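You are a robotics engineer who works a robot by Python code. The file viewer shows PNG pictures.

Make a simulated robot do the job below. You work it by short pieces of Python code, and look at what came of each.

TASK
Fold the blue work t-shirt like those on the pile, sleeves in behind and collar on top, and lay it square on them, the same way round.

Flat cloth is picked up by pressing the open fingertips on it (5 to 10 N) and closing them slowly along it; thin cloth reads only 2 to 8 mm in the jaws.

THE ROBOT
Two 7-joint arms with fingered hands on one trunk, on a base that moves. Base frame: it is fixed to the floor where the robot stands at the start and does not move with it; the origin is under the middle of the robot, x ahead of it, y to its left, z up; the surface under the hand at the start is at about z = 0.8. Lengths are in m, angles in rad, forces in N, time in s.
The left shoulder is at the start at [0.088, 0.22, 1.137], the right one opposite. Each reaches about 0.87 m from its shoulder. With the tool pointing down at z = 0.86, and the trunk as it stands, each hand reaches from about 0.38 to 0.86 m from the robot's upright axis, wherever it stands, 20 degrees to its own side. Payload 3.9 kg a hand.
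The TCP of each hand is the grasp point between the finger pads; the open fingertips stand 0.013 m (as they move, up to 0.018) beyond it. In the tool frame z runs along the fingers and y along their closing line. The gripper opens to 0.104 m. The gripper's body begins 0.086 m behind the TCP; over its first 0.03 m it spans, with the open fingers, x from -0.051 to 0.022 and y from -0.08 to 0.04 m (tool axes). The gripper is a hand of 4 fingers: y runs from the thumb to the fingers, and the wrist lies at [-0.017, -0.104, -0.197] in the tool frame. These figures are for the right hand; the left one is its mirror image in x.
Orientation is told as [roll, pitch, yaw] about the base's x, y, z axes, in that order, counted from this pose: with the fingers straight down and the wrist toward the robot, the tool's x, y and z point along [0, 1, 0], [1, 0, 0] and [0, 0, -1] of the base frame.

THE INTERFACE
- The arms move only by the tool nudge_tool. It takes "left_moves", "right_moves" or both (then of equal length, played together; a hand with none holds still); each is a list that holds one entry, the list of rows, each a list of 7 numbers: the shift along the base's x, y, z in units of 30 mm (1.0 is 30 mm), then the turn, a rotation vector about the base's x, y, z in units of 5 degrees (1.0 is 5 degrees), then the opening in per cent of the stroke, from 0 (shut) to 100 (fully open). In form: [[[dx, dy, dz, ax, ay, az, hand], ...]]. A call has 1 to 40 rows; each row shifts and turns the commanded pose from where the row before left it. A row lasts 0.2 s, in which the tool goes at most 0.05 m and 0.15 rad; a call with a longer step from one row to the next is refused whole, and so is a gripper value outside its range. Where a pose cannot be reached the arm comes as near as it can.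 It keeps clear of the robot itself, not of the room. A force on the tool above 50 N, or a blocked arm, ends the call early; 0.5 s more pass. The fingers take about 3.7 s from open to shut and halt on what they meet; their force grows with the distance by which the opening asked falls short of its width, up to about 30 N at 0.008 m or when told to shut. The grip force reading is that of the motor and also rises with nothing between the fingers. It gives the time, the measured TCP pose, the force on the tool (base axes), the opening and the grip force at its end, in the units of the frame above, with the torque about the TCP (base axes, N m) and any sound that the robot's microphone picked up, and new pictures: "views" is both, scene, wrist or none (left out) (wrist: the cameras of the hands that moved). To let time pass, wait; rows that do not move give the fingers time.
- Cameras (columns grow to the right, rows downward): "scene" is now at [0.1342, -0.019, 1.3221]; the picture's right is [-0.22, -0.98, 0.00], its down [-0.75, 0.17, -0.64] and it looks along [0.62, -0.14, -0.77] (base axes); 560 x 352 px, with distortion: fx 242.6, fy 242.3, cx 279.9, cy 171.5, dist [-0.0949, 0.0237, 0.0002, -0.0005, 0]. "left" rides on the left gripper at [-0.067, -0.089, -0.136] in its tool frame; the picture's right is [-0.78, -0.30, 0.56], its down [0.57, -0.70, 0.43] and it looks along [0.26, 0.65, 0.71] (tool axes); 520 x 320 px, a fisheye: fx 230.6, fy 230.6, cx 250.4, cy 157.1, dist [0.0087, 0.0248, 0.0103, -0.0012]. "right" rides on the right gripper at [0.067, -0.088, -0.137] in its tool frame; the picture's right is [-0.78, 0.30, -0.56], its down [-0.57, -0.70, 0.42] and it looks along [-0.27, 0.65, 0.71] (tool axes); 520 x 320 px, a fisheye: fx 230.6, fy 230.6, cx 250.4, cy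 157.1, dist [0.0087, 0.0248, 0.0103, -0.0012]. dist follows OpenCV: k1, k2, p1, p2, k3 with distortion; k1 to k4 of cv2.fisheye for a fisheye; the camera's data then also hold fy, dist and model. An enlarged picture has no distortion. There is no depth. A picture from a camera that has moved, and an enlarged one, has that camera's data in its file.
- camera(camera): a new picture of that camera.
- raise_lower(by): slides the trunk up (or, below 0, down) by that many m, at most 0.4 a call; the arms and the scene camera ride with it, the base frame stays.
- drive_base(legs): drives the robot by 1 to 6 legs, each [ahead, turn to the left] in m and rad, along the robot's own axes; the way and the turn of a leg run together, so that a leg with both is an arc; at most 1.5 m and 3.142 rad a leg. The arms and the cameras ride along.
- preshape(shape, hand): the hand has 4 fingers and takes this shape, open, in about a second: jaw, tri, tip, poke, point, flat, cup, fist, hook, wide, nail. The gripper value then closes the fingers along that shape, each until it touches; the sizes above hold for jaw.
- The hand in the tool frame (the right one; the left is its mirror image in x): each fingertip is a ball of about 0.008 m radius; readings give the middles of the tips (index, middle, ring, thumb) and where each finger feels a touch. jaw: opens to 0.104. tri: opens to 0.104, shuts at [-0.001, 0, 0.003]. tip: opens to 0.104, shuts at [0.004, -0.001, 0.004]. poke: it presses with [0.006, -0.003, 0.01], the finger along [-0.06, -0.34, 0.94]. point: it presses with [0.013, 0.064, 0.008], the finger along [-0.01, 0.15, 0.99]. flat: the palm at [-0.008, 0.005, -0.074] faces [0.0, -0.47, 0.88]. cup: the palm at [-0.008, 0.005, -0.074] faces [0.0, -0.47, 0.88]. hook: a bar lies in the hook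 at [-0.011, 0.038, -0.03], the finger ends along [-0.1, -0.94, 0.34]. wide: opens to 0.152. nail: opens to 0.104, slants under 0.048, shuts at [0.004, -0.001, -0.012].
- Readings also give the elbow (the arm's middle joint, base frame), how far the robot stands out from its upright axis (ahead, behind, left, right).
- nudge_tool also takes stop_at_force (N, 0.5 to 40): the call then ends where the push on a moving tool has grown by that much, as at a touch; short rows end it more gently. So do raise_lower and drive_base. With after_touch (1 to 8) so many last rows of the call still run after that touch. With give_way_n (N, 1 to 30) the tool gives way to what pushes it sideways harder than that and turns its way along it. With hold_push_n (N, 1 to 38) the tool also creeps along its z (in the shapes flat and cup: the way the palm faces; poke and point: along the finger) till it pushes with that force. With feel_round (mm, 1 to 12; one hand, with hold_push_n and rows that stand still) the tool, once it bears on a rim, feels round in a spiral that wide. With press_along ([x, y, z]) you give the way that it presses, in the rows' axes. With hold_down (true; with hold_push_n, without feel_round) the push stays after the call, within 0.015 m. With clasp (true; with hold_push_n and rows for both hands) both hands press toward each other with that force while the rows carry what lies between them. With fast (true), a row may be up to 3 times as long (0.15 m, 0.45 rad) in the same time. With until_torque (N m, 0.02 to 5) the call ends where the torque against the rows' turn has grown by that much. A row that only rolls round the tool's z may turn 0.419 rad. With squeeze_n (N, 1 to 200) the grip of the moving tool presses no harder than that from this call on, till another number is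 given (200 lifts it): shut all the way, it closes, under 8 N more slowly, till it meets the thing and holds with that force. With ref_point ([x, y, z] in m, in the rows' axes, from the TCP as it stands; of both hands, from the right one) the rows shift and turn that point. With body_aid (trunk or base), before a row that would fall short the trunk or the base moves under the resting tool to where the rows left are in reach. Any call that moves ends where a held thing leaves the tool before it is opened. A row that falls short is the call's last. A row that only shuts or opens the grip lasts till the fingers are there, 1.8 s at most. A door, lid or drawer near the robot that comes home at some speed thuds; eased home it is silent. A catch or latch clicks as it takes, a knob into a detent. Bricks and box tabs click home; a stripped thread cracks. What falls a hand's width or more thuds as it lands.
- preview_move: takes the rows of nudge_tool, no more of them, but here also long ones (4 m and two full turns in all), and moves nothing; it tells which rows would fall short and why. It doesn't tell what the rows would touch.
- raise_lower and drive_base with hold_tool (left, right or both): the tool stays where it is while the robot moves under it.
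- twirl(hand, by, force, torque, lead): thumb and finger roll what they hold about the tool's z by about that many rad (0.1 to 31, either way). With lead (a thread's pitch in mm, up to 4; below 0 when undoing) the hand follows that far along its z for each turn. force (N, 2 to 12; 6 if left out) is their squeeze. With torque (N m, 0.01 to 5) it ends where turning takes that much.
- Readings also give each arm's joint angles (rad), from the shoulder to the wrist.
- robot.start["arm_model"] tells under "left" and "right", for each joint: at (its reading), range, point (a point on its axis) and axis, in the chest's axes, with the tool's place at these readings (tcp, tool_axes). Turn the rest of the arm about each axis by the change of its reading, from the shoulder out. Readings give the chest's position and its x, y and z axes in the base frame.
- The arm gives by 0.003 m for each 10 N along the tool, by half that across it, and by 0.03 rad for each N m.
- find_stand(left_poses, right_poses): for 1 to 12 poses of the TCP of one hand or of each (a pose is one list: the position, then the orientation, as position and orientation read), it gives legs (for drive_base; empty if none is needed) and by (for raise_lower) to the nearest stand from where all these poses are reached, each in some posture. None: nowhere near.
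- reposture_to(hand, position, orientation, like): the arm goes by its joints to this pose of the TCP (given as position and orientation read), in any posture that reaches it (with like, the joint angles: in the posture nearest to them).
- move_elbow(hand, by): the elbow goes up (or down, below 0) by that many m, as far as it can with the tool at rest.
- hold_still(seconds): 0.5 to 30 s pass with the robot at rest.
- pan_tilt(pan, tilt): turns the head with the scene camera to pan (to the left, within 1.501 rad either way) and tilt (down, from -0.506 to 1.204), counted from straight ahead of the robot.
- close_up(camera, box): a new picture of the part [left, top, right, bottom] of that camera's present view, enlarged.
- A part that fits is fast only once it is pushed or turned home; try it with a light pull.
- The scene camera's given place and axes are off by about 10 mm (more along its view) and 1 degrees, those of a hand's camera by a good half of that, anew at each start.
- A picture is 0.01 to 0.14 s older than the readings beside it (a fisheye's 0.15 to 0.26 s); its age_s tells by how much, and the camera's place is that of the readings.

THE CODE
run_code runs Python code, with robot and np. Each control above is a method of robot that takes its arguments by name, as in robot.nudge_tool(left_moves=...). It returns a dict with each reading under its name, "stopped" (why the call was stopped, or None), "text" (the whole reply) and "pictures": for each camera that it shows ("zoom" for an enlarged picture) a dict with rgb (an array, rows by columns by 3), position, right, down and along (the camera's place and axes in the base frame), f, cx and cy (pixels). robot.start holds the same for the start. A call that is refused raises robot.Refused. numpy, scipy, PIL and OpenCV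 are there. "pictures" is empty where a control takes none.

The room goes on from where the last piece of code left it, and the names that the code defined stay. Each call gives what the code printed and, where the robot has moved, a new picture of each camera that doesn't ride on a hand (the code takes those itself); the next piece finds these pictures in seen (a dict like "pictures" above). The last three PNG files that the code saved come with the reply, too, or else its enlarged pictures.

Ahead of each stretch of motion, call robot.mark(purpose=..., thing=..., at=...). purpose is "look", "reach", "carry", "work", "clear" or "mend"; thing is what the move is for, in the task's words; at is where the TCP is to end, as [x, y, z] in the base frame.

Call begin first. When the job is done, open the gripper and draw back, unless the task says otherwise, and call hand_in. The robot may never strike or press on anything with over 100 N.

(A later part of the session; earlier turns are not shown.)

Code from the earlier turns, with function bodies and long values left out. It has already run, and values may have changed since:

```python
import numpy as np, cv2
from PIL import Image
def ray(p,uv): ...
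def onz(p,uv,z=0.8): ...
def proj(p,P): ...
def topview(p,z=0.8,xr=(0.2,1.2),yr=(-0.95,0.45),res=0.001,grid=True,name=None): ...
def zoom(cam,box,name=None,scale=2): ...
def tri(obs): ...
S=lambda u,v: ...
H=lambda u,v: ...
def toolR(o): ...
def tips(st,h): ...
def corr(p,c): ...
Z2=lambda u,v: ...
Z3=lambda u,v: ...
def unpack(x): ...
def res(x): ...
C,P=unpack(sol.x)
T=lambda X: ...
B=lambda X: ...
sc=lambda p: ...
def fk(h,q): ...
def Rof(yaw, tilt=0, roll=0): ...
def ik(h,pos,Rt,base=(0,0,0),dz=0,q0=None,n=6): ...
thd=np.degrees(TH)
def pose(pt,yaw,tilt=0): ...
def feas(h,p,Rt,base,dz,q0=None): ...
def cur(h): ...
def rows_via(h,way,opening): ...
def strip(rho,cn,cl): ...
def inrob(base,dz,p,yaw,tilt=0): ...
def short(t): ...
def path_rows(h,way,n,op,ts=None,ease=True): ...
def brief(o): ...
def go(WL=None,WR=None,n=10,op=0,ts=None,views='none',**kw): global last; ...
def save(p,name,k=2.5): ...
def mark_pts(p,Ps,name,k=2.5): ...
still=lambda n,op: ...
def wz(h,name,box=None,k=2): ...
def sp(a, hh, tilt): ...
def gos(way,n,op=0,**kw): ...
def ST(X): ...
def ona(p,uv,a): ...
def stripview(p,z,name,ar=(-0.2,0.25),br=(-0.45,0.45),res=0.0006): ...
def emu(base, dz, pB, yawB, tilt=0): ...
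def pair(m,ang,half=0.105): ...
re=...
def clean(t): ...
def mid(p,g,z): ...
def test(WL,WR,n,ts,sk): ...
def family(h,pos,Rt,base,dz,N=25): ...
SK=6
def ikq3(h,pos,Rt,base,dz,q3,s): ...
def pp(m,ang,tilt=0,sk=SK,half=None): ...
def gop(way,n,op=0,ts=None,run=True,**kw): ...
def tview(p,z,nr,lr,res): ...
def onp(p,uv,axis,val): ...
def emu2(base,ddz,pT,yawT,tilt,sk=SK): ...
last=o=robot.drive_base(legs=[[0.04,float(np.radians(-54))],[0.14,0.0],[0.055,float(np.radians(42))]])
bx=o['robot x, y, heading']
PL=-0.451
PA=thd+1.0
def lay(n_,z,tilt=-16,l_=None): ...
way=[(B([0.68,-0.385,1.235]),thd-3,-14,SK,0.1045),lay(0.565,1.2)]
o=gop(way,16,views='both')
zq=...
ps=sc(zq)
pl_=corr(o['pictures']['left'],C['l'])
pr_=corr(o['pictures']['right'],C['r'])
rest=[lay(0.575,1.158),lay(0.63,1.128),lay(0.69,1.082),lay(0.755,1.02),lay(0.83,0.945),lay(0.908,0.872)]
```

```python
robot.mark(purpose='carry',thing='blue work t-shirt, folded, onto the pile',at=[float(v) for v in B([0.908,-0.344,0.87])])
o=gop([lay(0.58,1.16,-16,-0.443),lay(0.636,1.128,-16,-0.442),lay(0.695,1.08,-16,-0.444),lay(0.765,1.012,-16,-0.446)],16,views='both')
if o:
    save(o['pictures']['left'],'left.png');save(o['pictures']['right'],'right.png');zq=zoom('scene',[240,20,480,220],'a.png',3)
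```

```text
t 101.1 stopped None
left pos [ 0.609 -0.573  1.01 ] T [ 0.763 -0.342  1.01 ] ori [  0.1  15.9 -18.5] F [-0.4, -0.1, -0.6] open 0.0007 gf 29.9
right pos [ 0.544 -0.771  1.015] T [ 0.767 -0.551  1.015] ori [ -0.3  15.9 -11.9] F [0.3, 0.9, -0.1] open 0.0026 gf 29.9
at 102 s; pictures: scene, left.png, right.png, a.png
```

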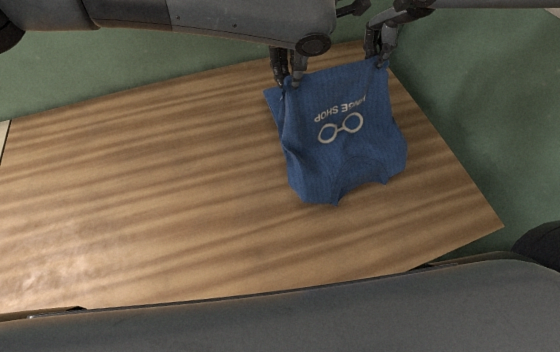

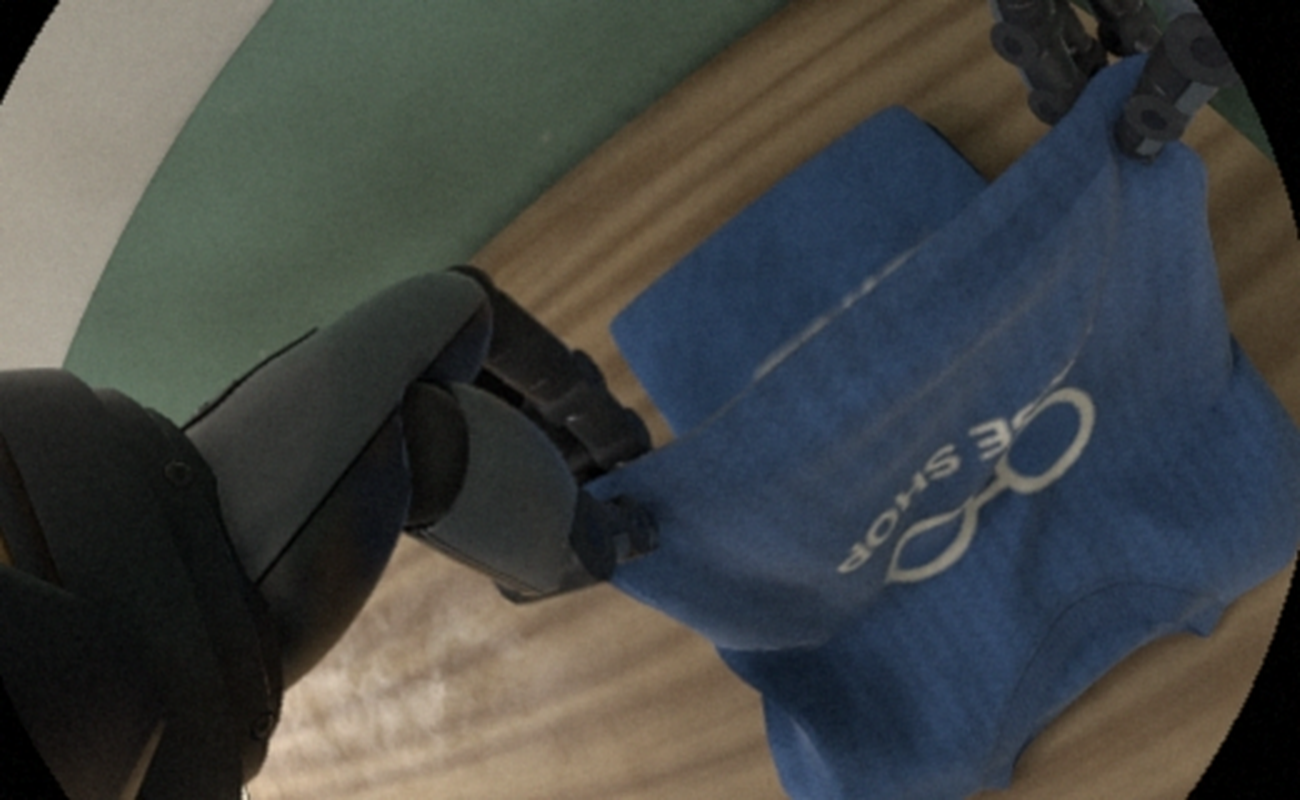

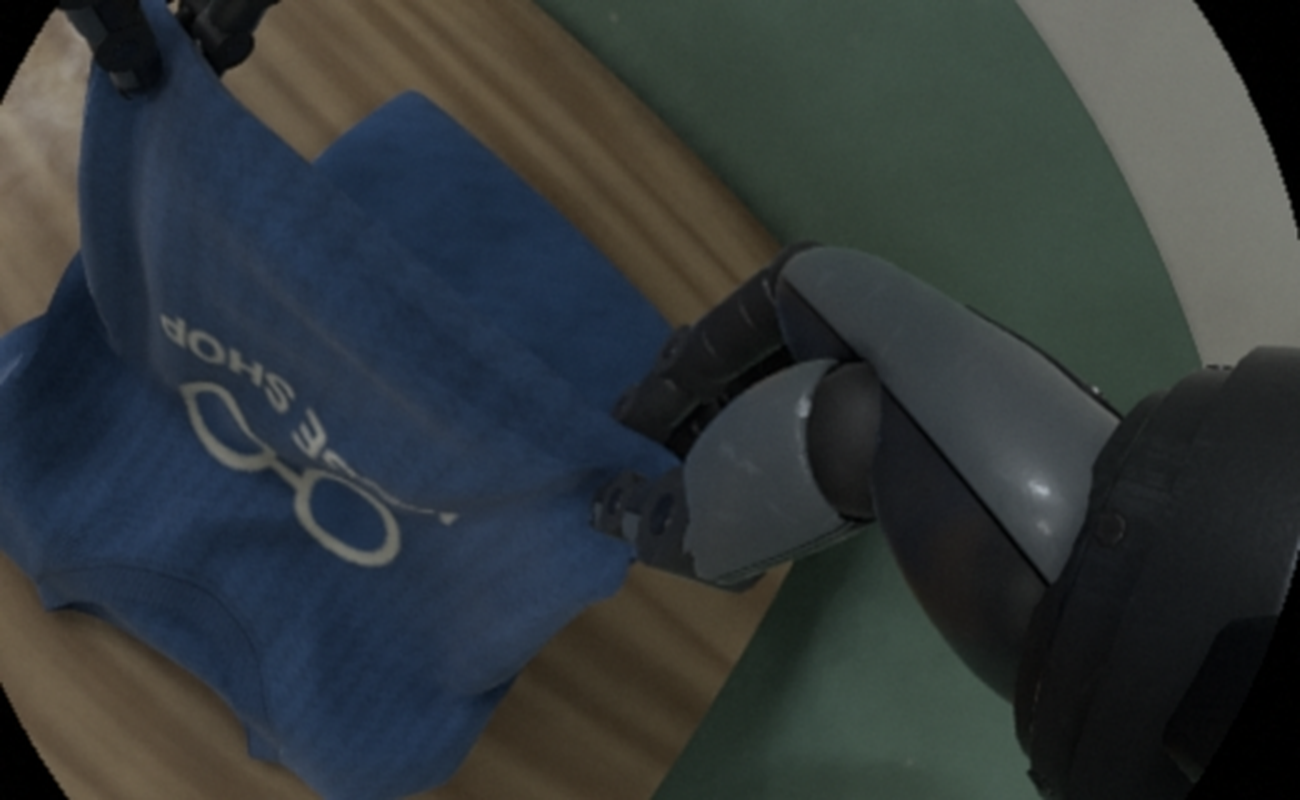

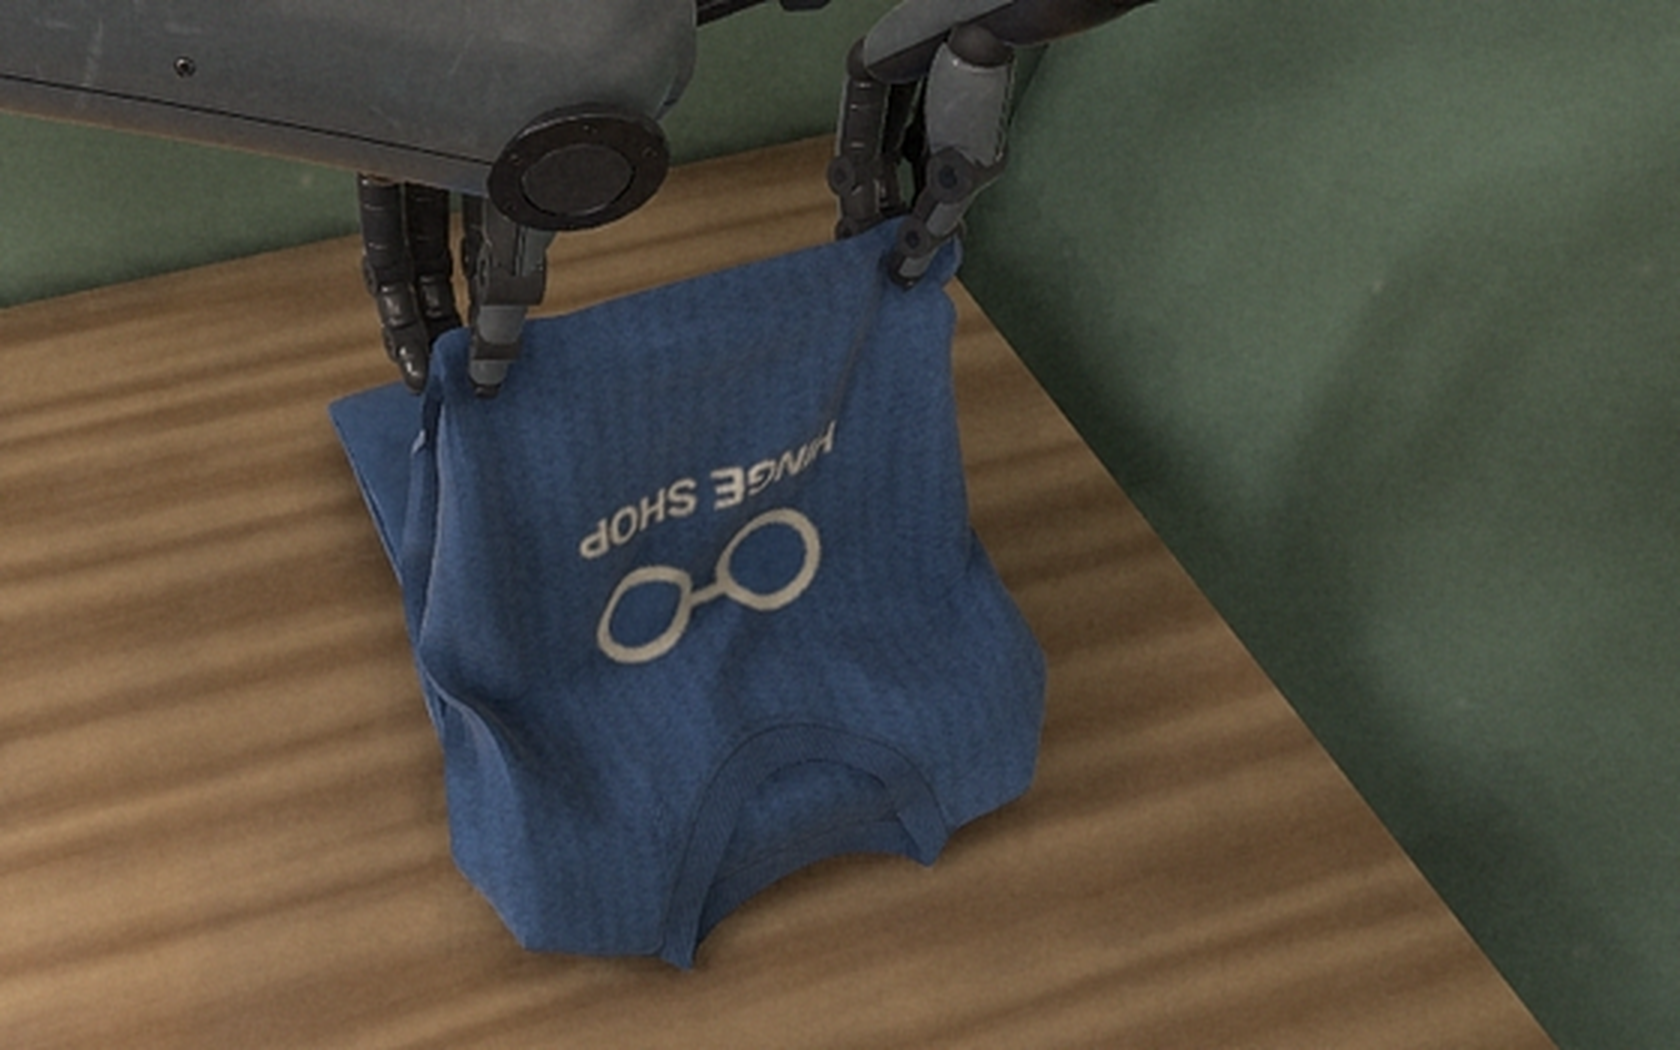

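```python
ps=sc(zq)
print(T(onz(ps,[Z3(690,968),Z3(932,866)],0.81)),T(onz(ps,[Z3(525,948),Z3(452,850),Z3(1030,785),Z3(1045,660)],0.85)))
o=gop([lay(0.84,0.945,-16,-0.447),lay(0.905,0.885,-16,-0.448)],11,views='both')
if o:
    zq=zoom('scene',[240,40,450,215],'a.png',3)
    pl_=corr(o['pictures']['left'],C['l']);pr_=corr(o['pictures']['right'],C['r'])
    Image.fromarray(tview(sc(zq),0.86,(0.5,1.0),(-0.68,-0.24),0.0005)).save('c.png')
    Image.fromarray(np.vstack([cv2.resize(p['rgb'],None,fx=2.2,fy=2.2,interpolation=cv2.INTER_CUBIC) for p in(pl_,pr_)])).save('b.png')
```

```text
[[ 0.531 -0.385  0.81 ]
 [ 0.542 -0.533  0.81 ]] [[ 0.555 -0.3    0.85 ]
 [ 0.615 -0.283  0.85 ]
 [ 0.557 -0.58   0.85 ]
 [ 0.622 -0.63   0.85 ]]
t 105.7 stopped None
left pos [ 0.74  -0.621  0.882] T [ 0.903 -0.344  0.882] ori [ -0.1  16.  -17.7] F [-0.5, 0.0, -0.1] open 0.0003 gf 30.5
right pos [ 0.676 -0.818  0.887] T [ 0.906 -0.552  0.887] ori [  0.4  16.  -12.3] F [-0.3, 0.4, 0.3] open 0.0026 gf 30.4
at 106 s; pictures: scene, a.png, c.png, b.png
```

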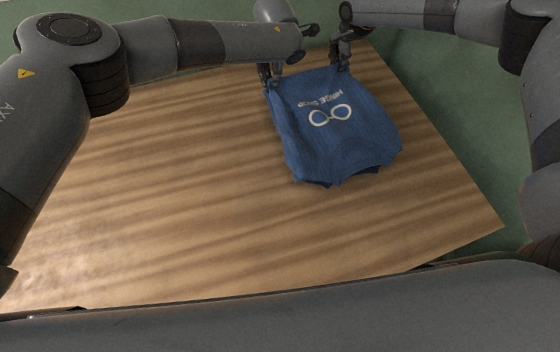

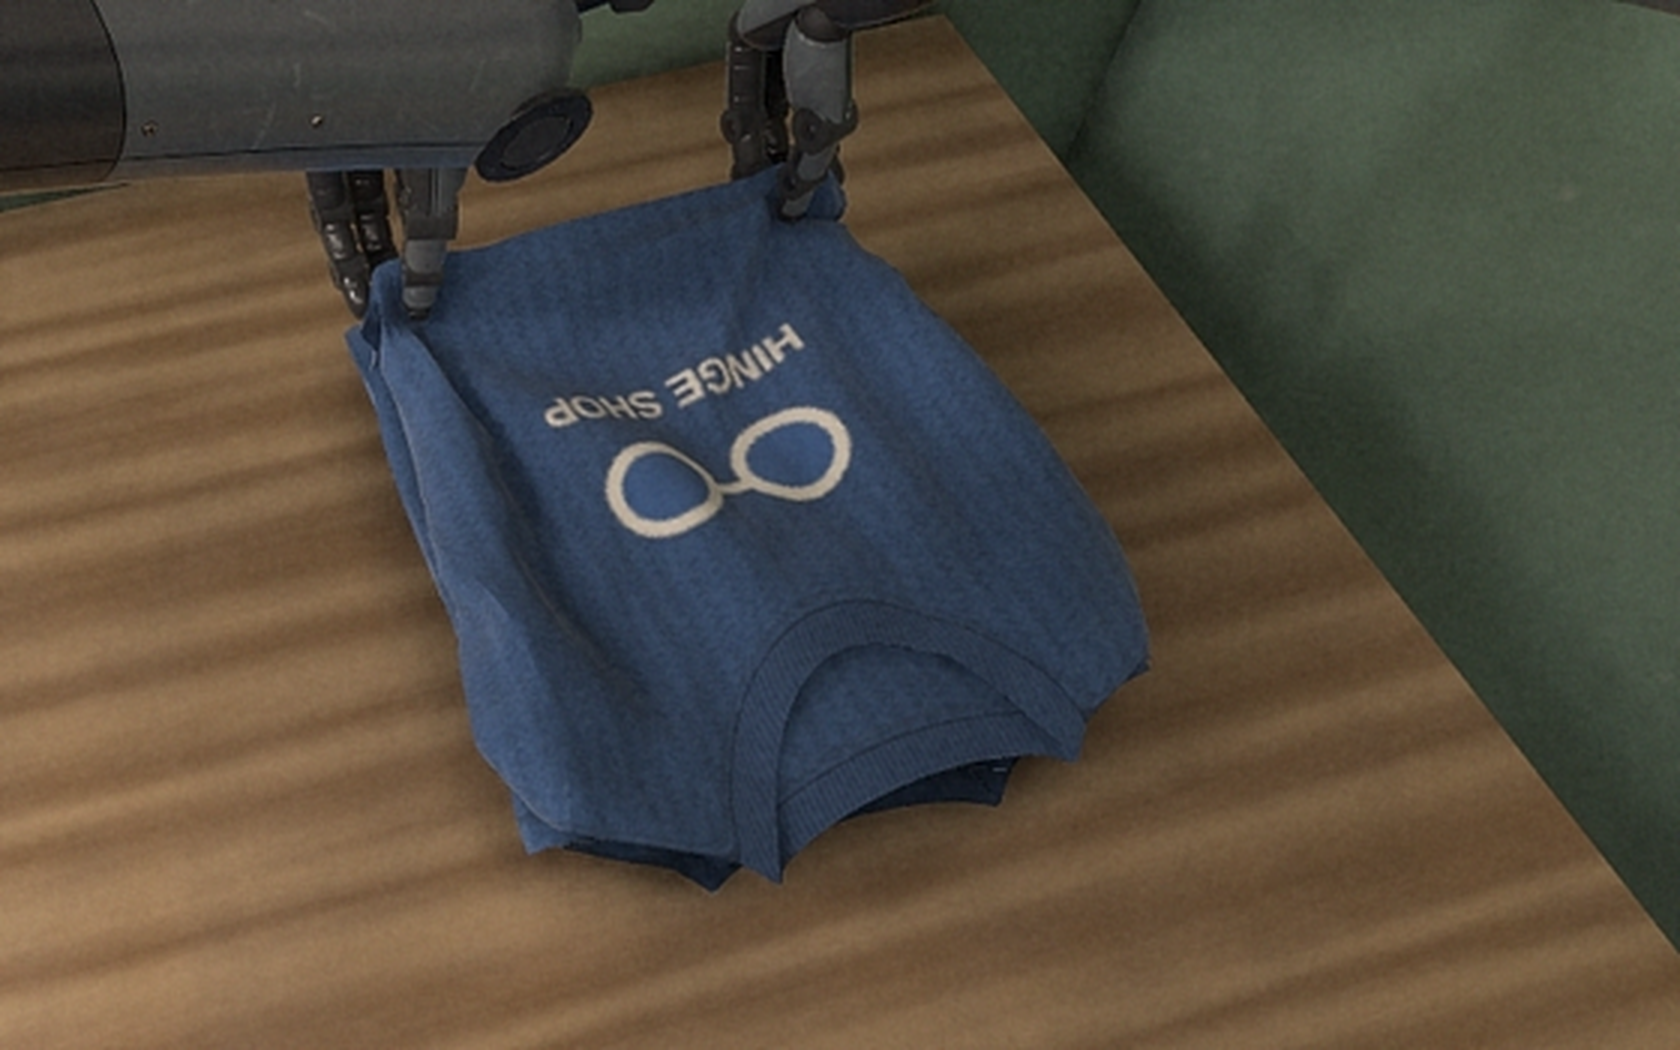

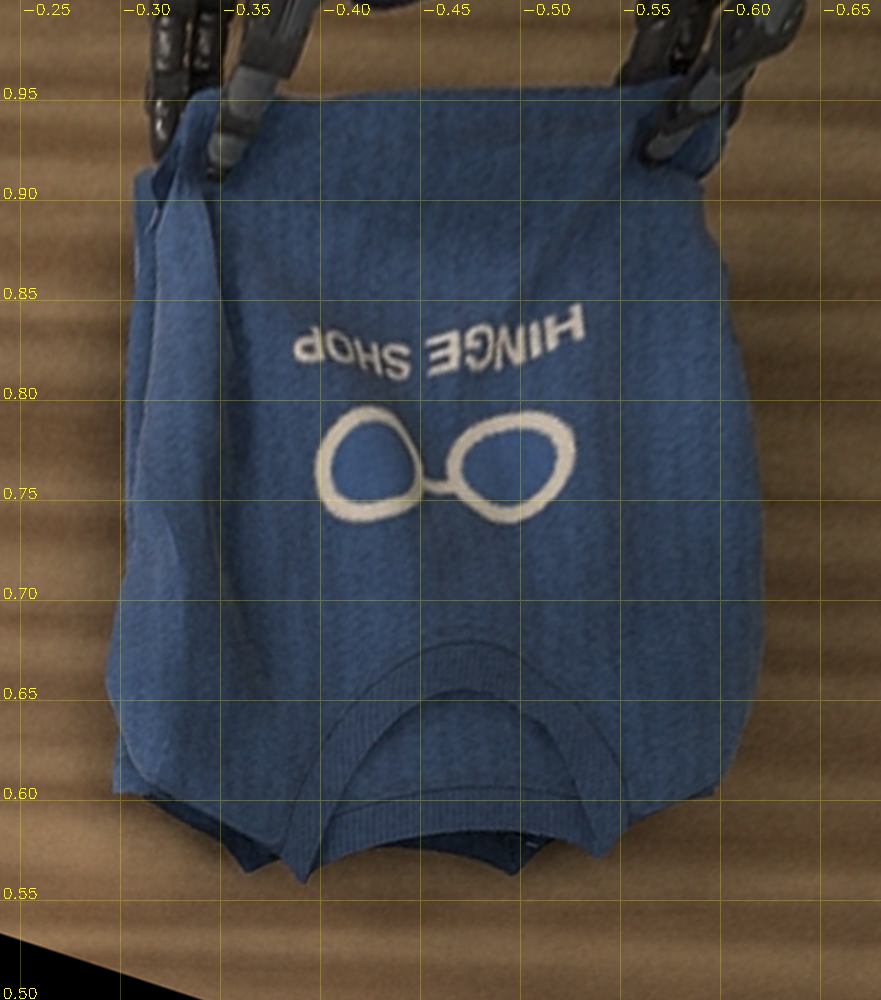

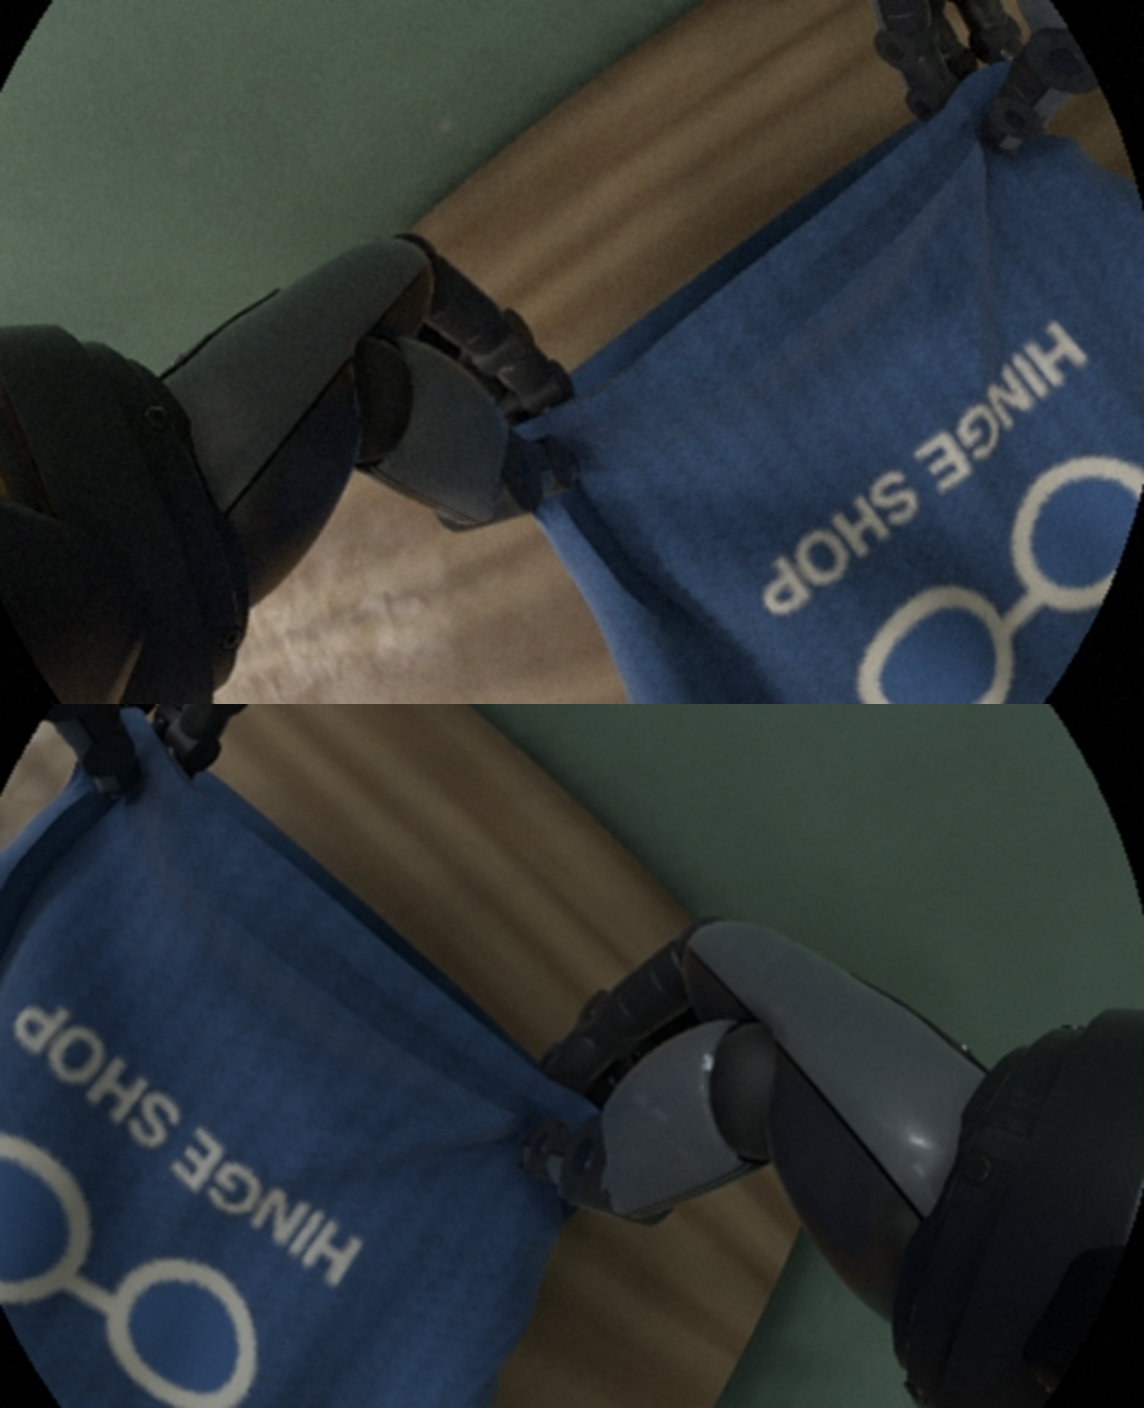

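```python
for t_ in(-16,-20,-25):
    print(t_);gop([lay(0.917,0.869,t_,-0.448),lay(0.935,0.895,t_+4,-0.448),lay(0.93,0.94,t_+12,-0.448)],12,run=False)
zb=zoom('scene',[255,100,335,195],'a.png',3);zc=zoom('scene',[335,75,415,185],'b.png',3)
```

```text
-16
every row is in reach
-20
every row is in reach
-25
right hand would fall short: row 5 (row 5: the arm is stretched; short by 0.013 m and 0.017 rad)
at 108 s; pictures: scene, a.png, b.png
```

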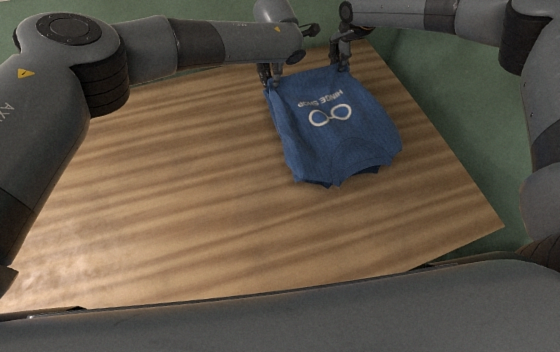

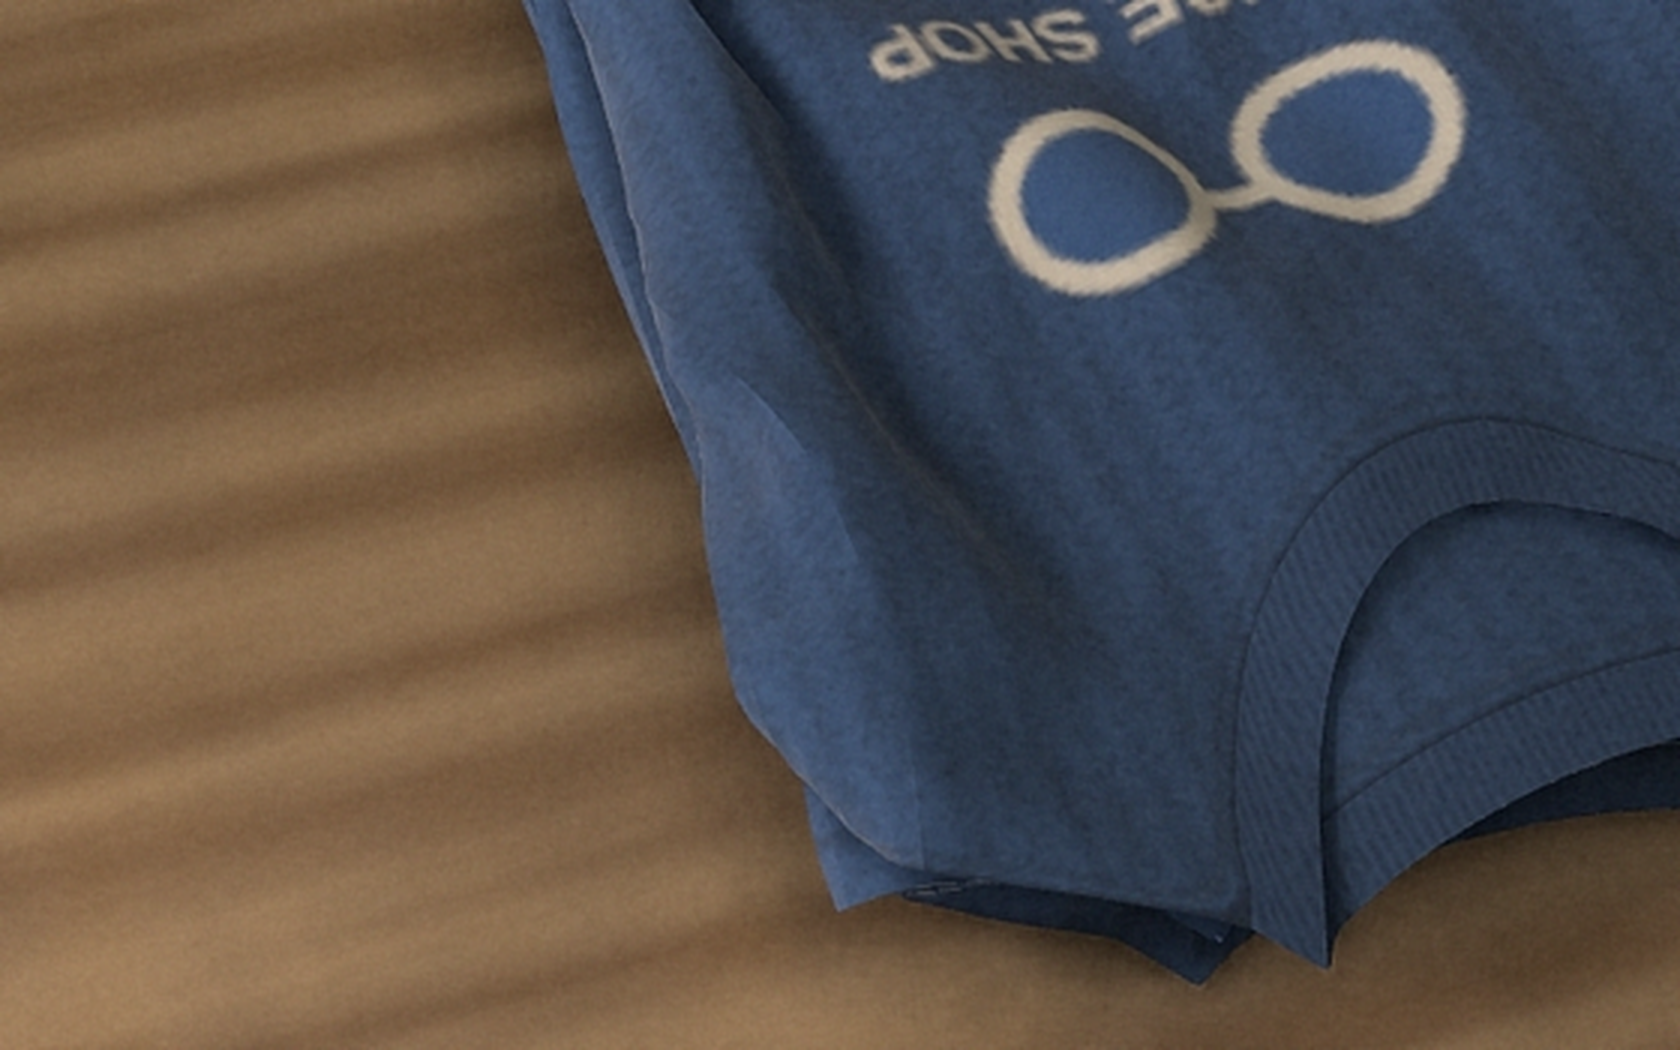

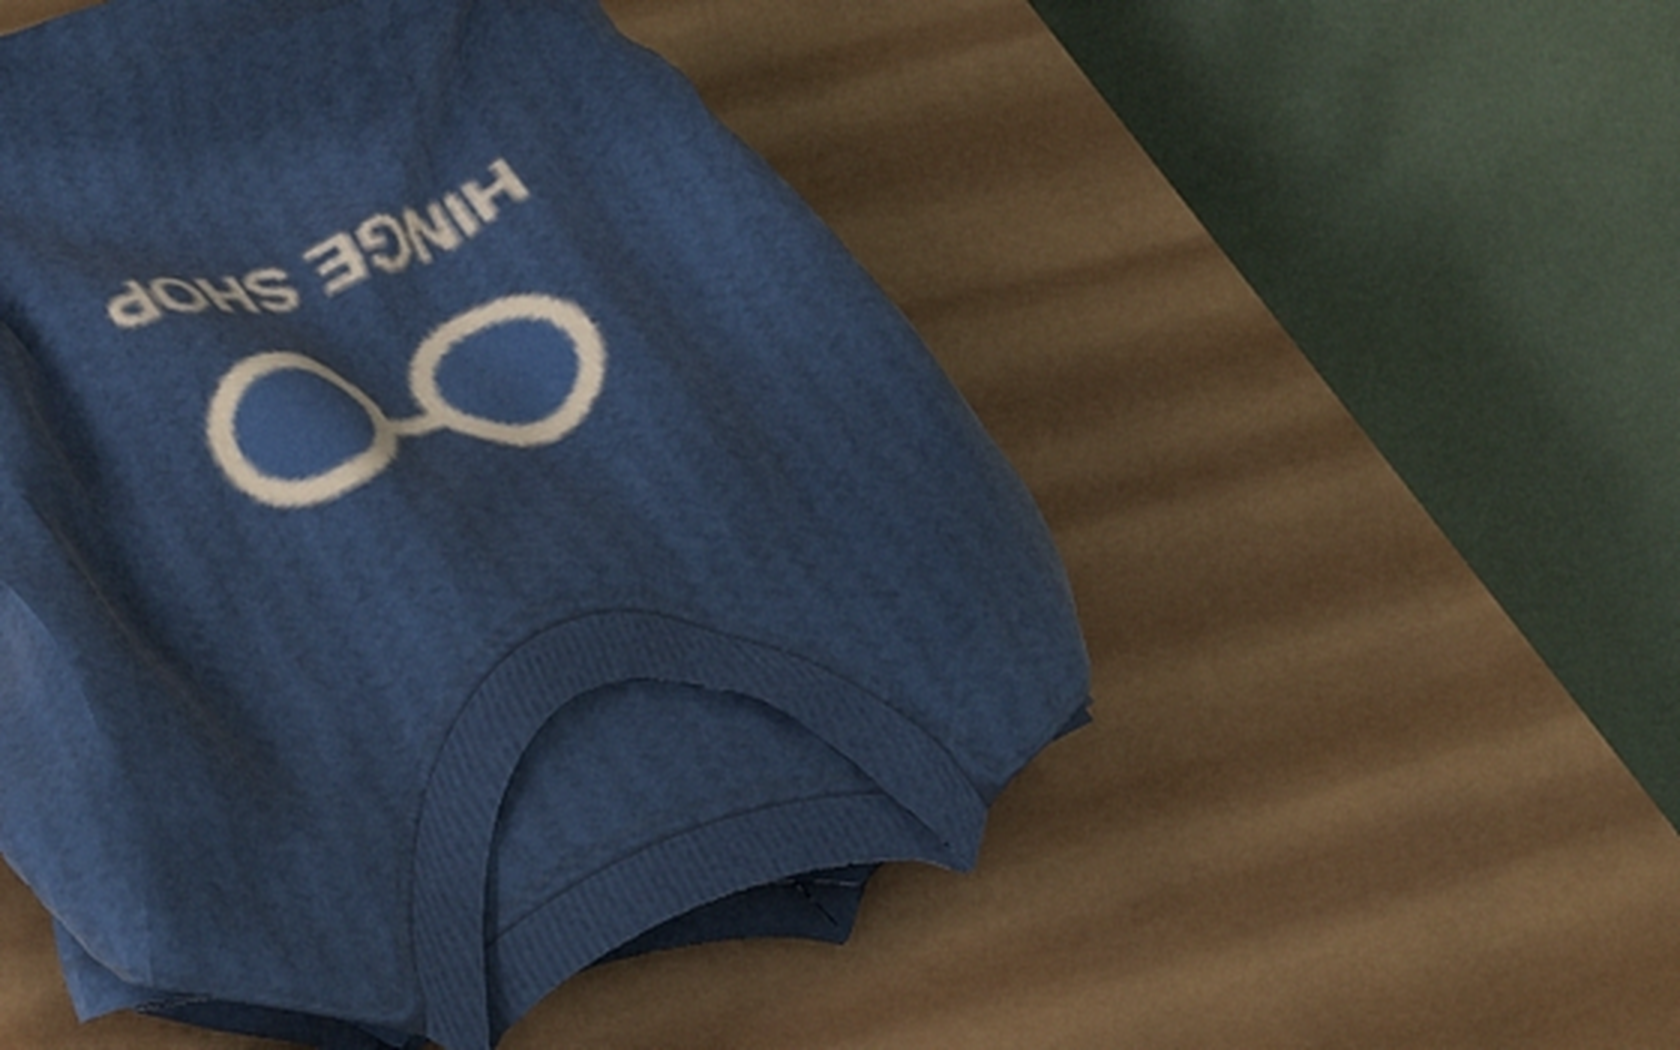

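```python
o=gop([lay(0.917,0.870,-20,-0.448)],4,stop_at_force=4)
robot.mark(purpose='clear',thing='blue work t-shirt on the pile',at=[float(v) for v in B([0.72,-0.31,1.06])])
last=o=robot.nudge_tool(left_moves=[[[0,0,0,0,0,0,32]]],right_moves=[[[0,0,0,0,0,0,32]]],views='none');brief(o)
way=[lay(0.934,0.895,-16,-0.448),lay(0.925,0.945,-8,-0.448),(B([0.84,-0.45,1.02]),PA,0,3,0.125),(B([0.72,-0.45,1.06]),PA,0,0,0.145)]
o=gop(way,16,op=(32,45),views='both')
if o:
    zq=zoom('scene',[240,40,450,215],'a.png',3)
    pl_=corr(o['pictures']['left'],C['l']);pr_=corr(o['pictures']['right'],C['r'])
    Image.fromarray(np.hstack([tview(p,0.86,(0.5,1.0),(-0.66,-0.25),0.0007) for p in(sc(zq),pl_,pr_)])).save('c.png')
    Image.fromarray(np.vstack([cv2.resize(p['rgb'],None,fx=2.5,fy=2.5,interpolation=cv2.INTER_CUBIC) for p in(pl_,pr_)])).save('b.png')
```

```text
t 109.8 stopped None
left pos [ 0.752 -0.625  0.867] T [ 0.915 -0.344  0.867] ori [  0.2  19.9 -18.3] F [-0.5, 0.3, 0.5] open 0.0003 gf 29.7
right pos [ 0.688 -0.823  0.872] T [ 0.919 -0.553  0.872] ori [ -0.3  19.8 -11.8] F [-0.5, 0.8, 1.5] open 0.0023 gf 29.8
t 111.2 stopped None
left pos [ 0.753 -0.625  0.867] T [ 0.916 -0.344  0.867] ori [  0.2  19.9 -18.2] F [0.1, 0.4, 0.0] open 0.0337 gf 0.0
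right pos [ 0.688 -0.824  0.872] T [ 0.92  -0.553  0.872] ori [ -0.3  19.8 -11.8] F [0.4, 0.6, 0.5] open 0.0337 gf 0.1
  > left_mean force: [-0.04, 0.42, 0.18]
  > right_mean force: [0.06, 0.46, 0.74]
t 114.7 stopped None
left pos [ 0.578 -0.523  1.058] T [ 0.717 -0.305  1.058] ori [ -0.1   0.2 -18.2] F [0.2, 0.5, -0.1] open 0.0452 gf 0.0
right pos [ 0.488 -0.799  1.062] T [ 0.722 -0.595  1.062] ori [  0.2   0.3 -18.3] F [0.4, -0.2, 0.1] open 0.0459 gf 0.2
at 115 s; pictures: scene, a.png, c.png, b.png
```

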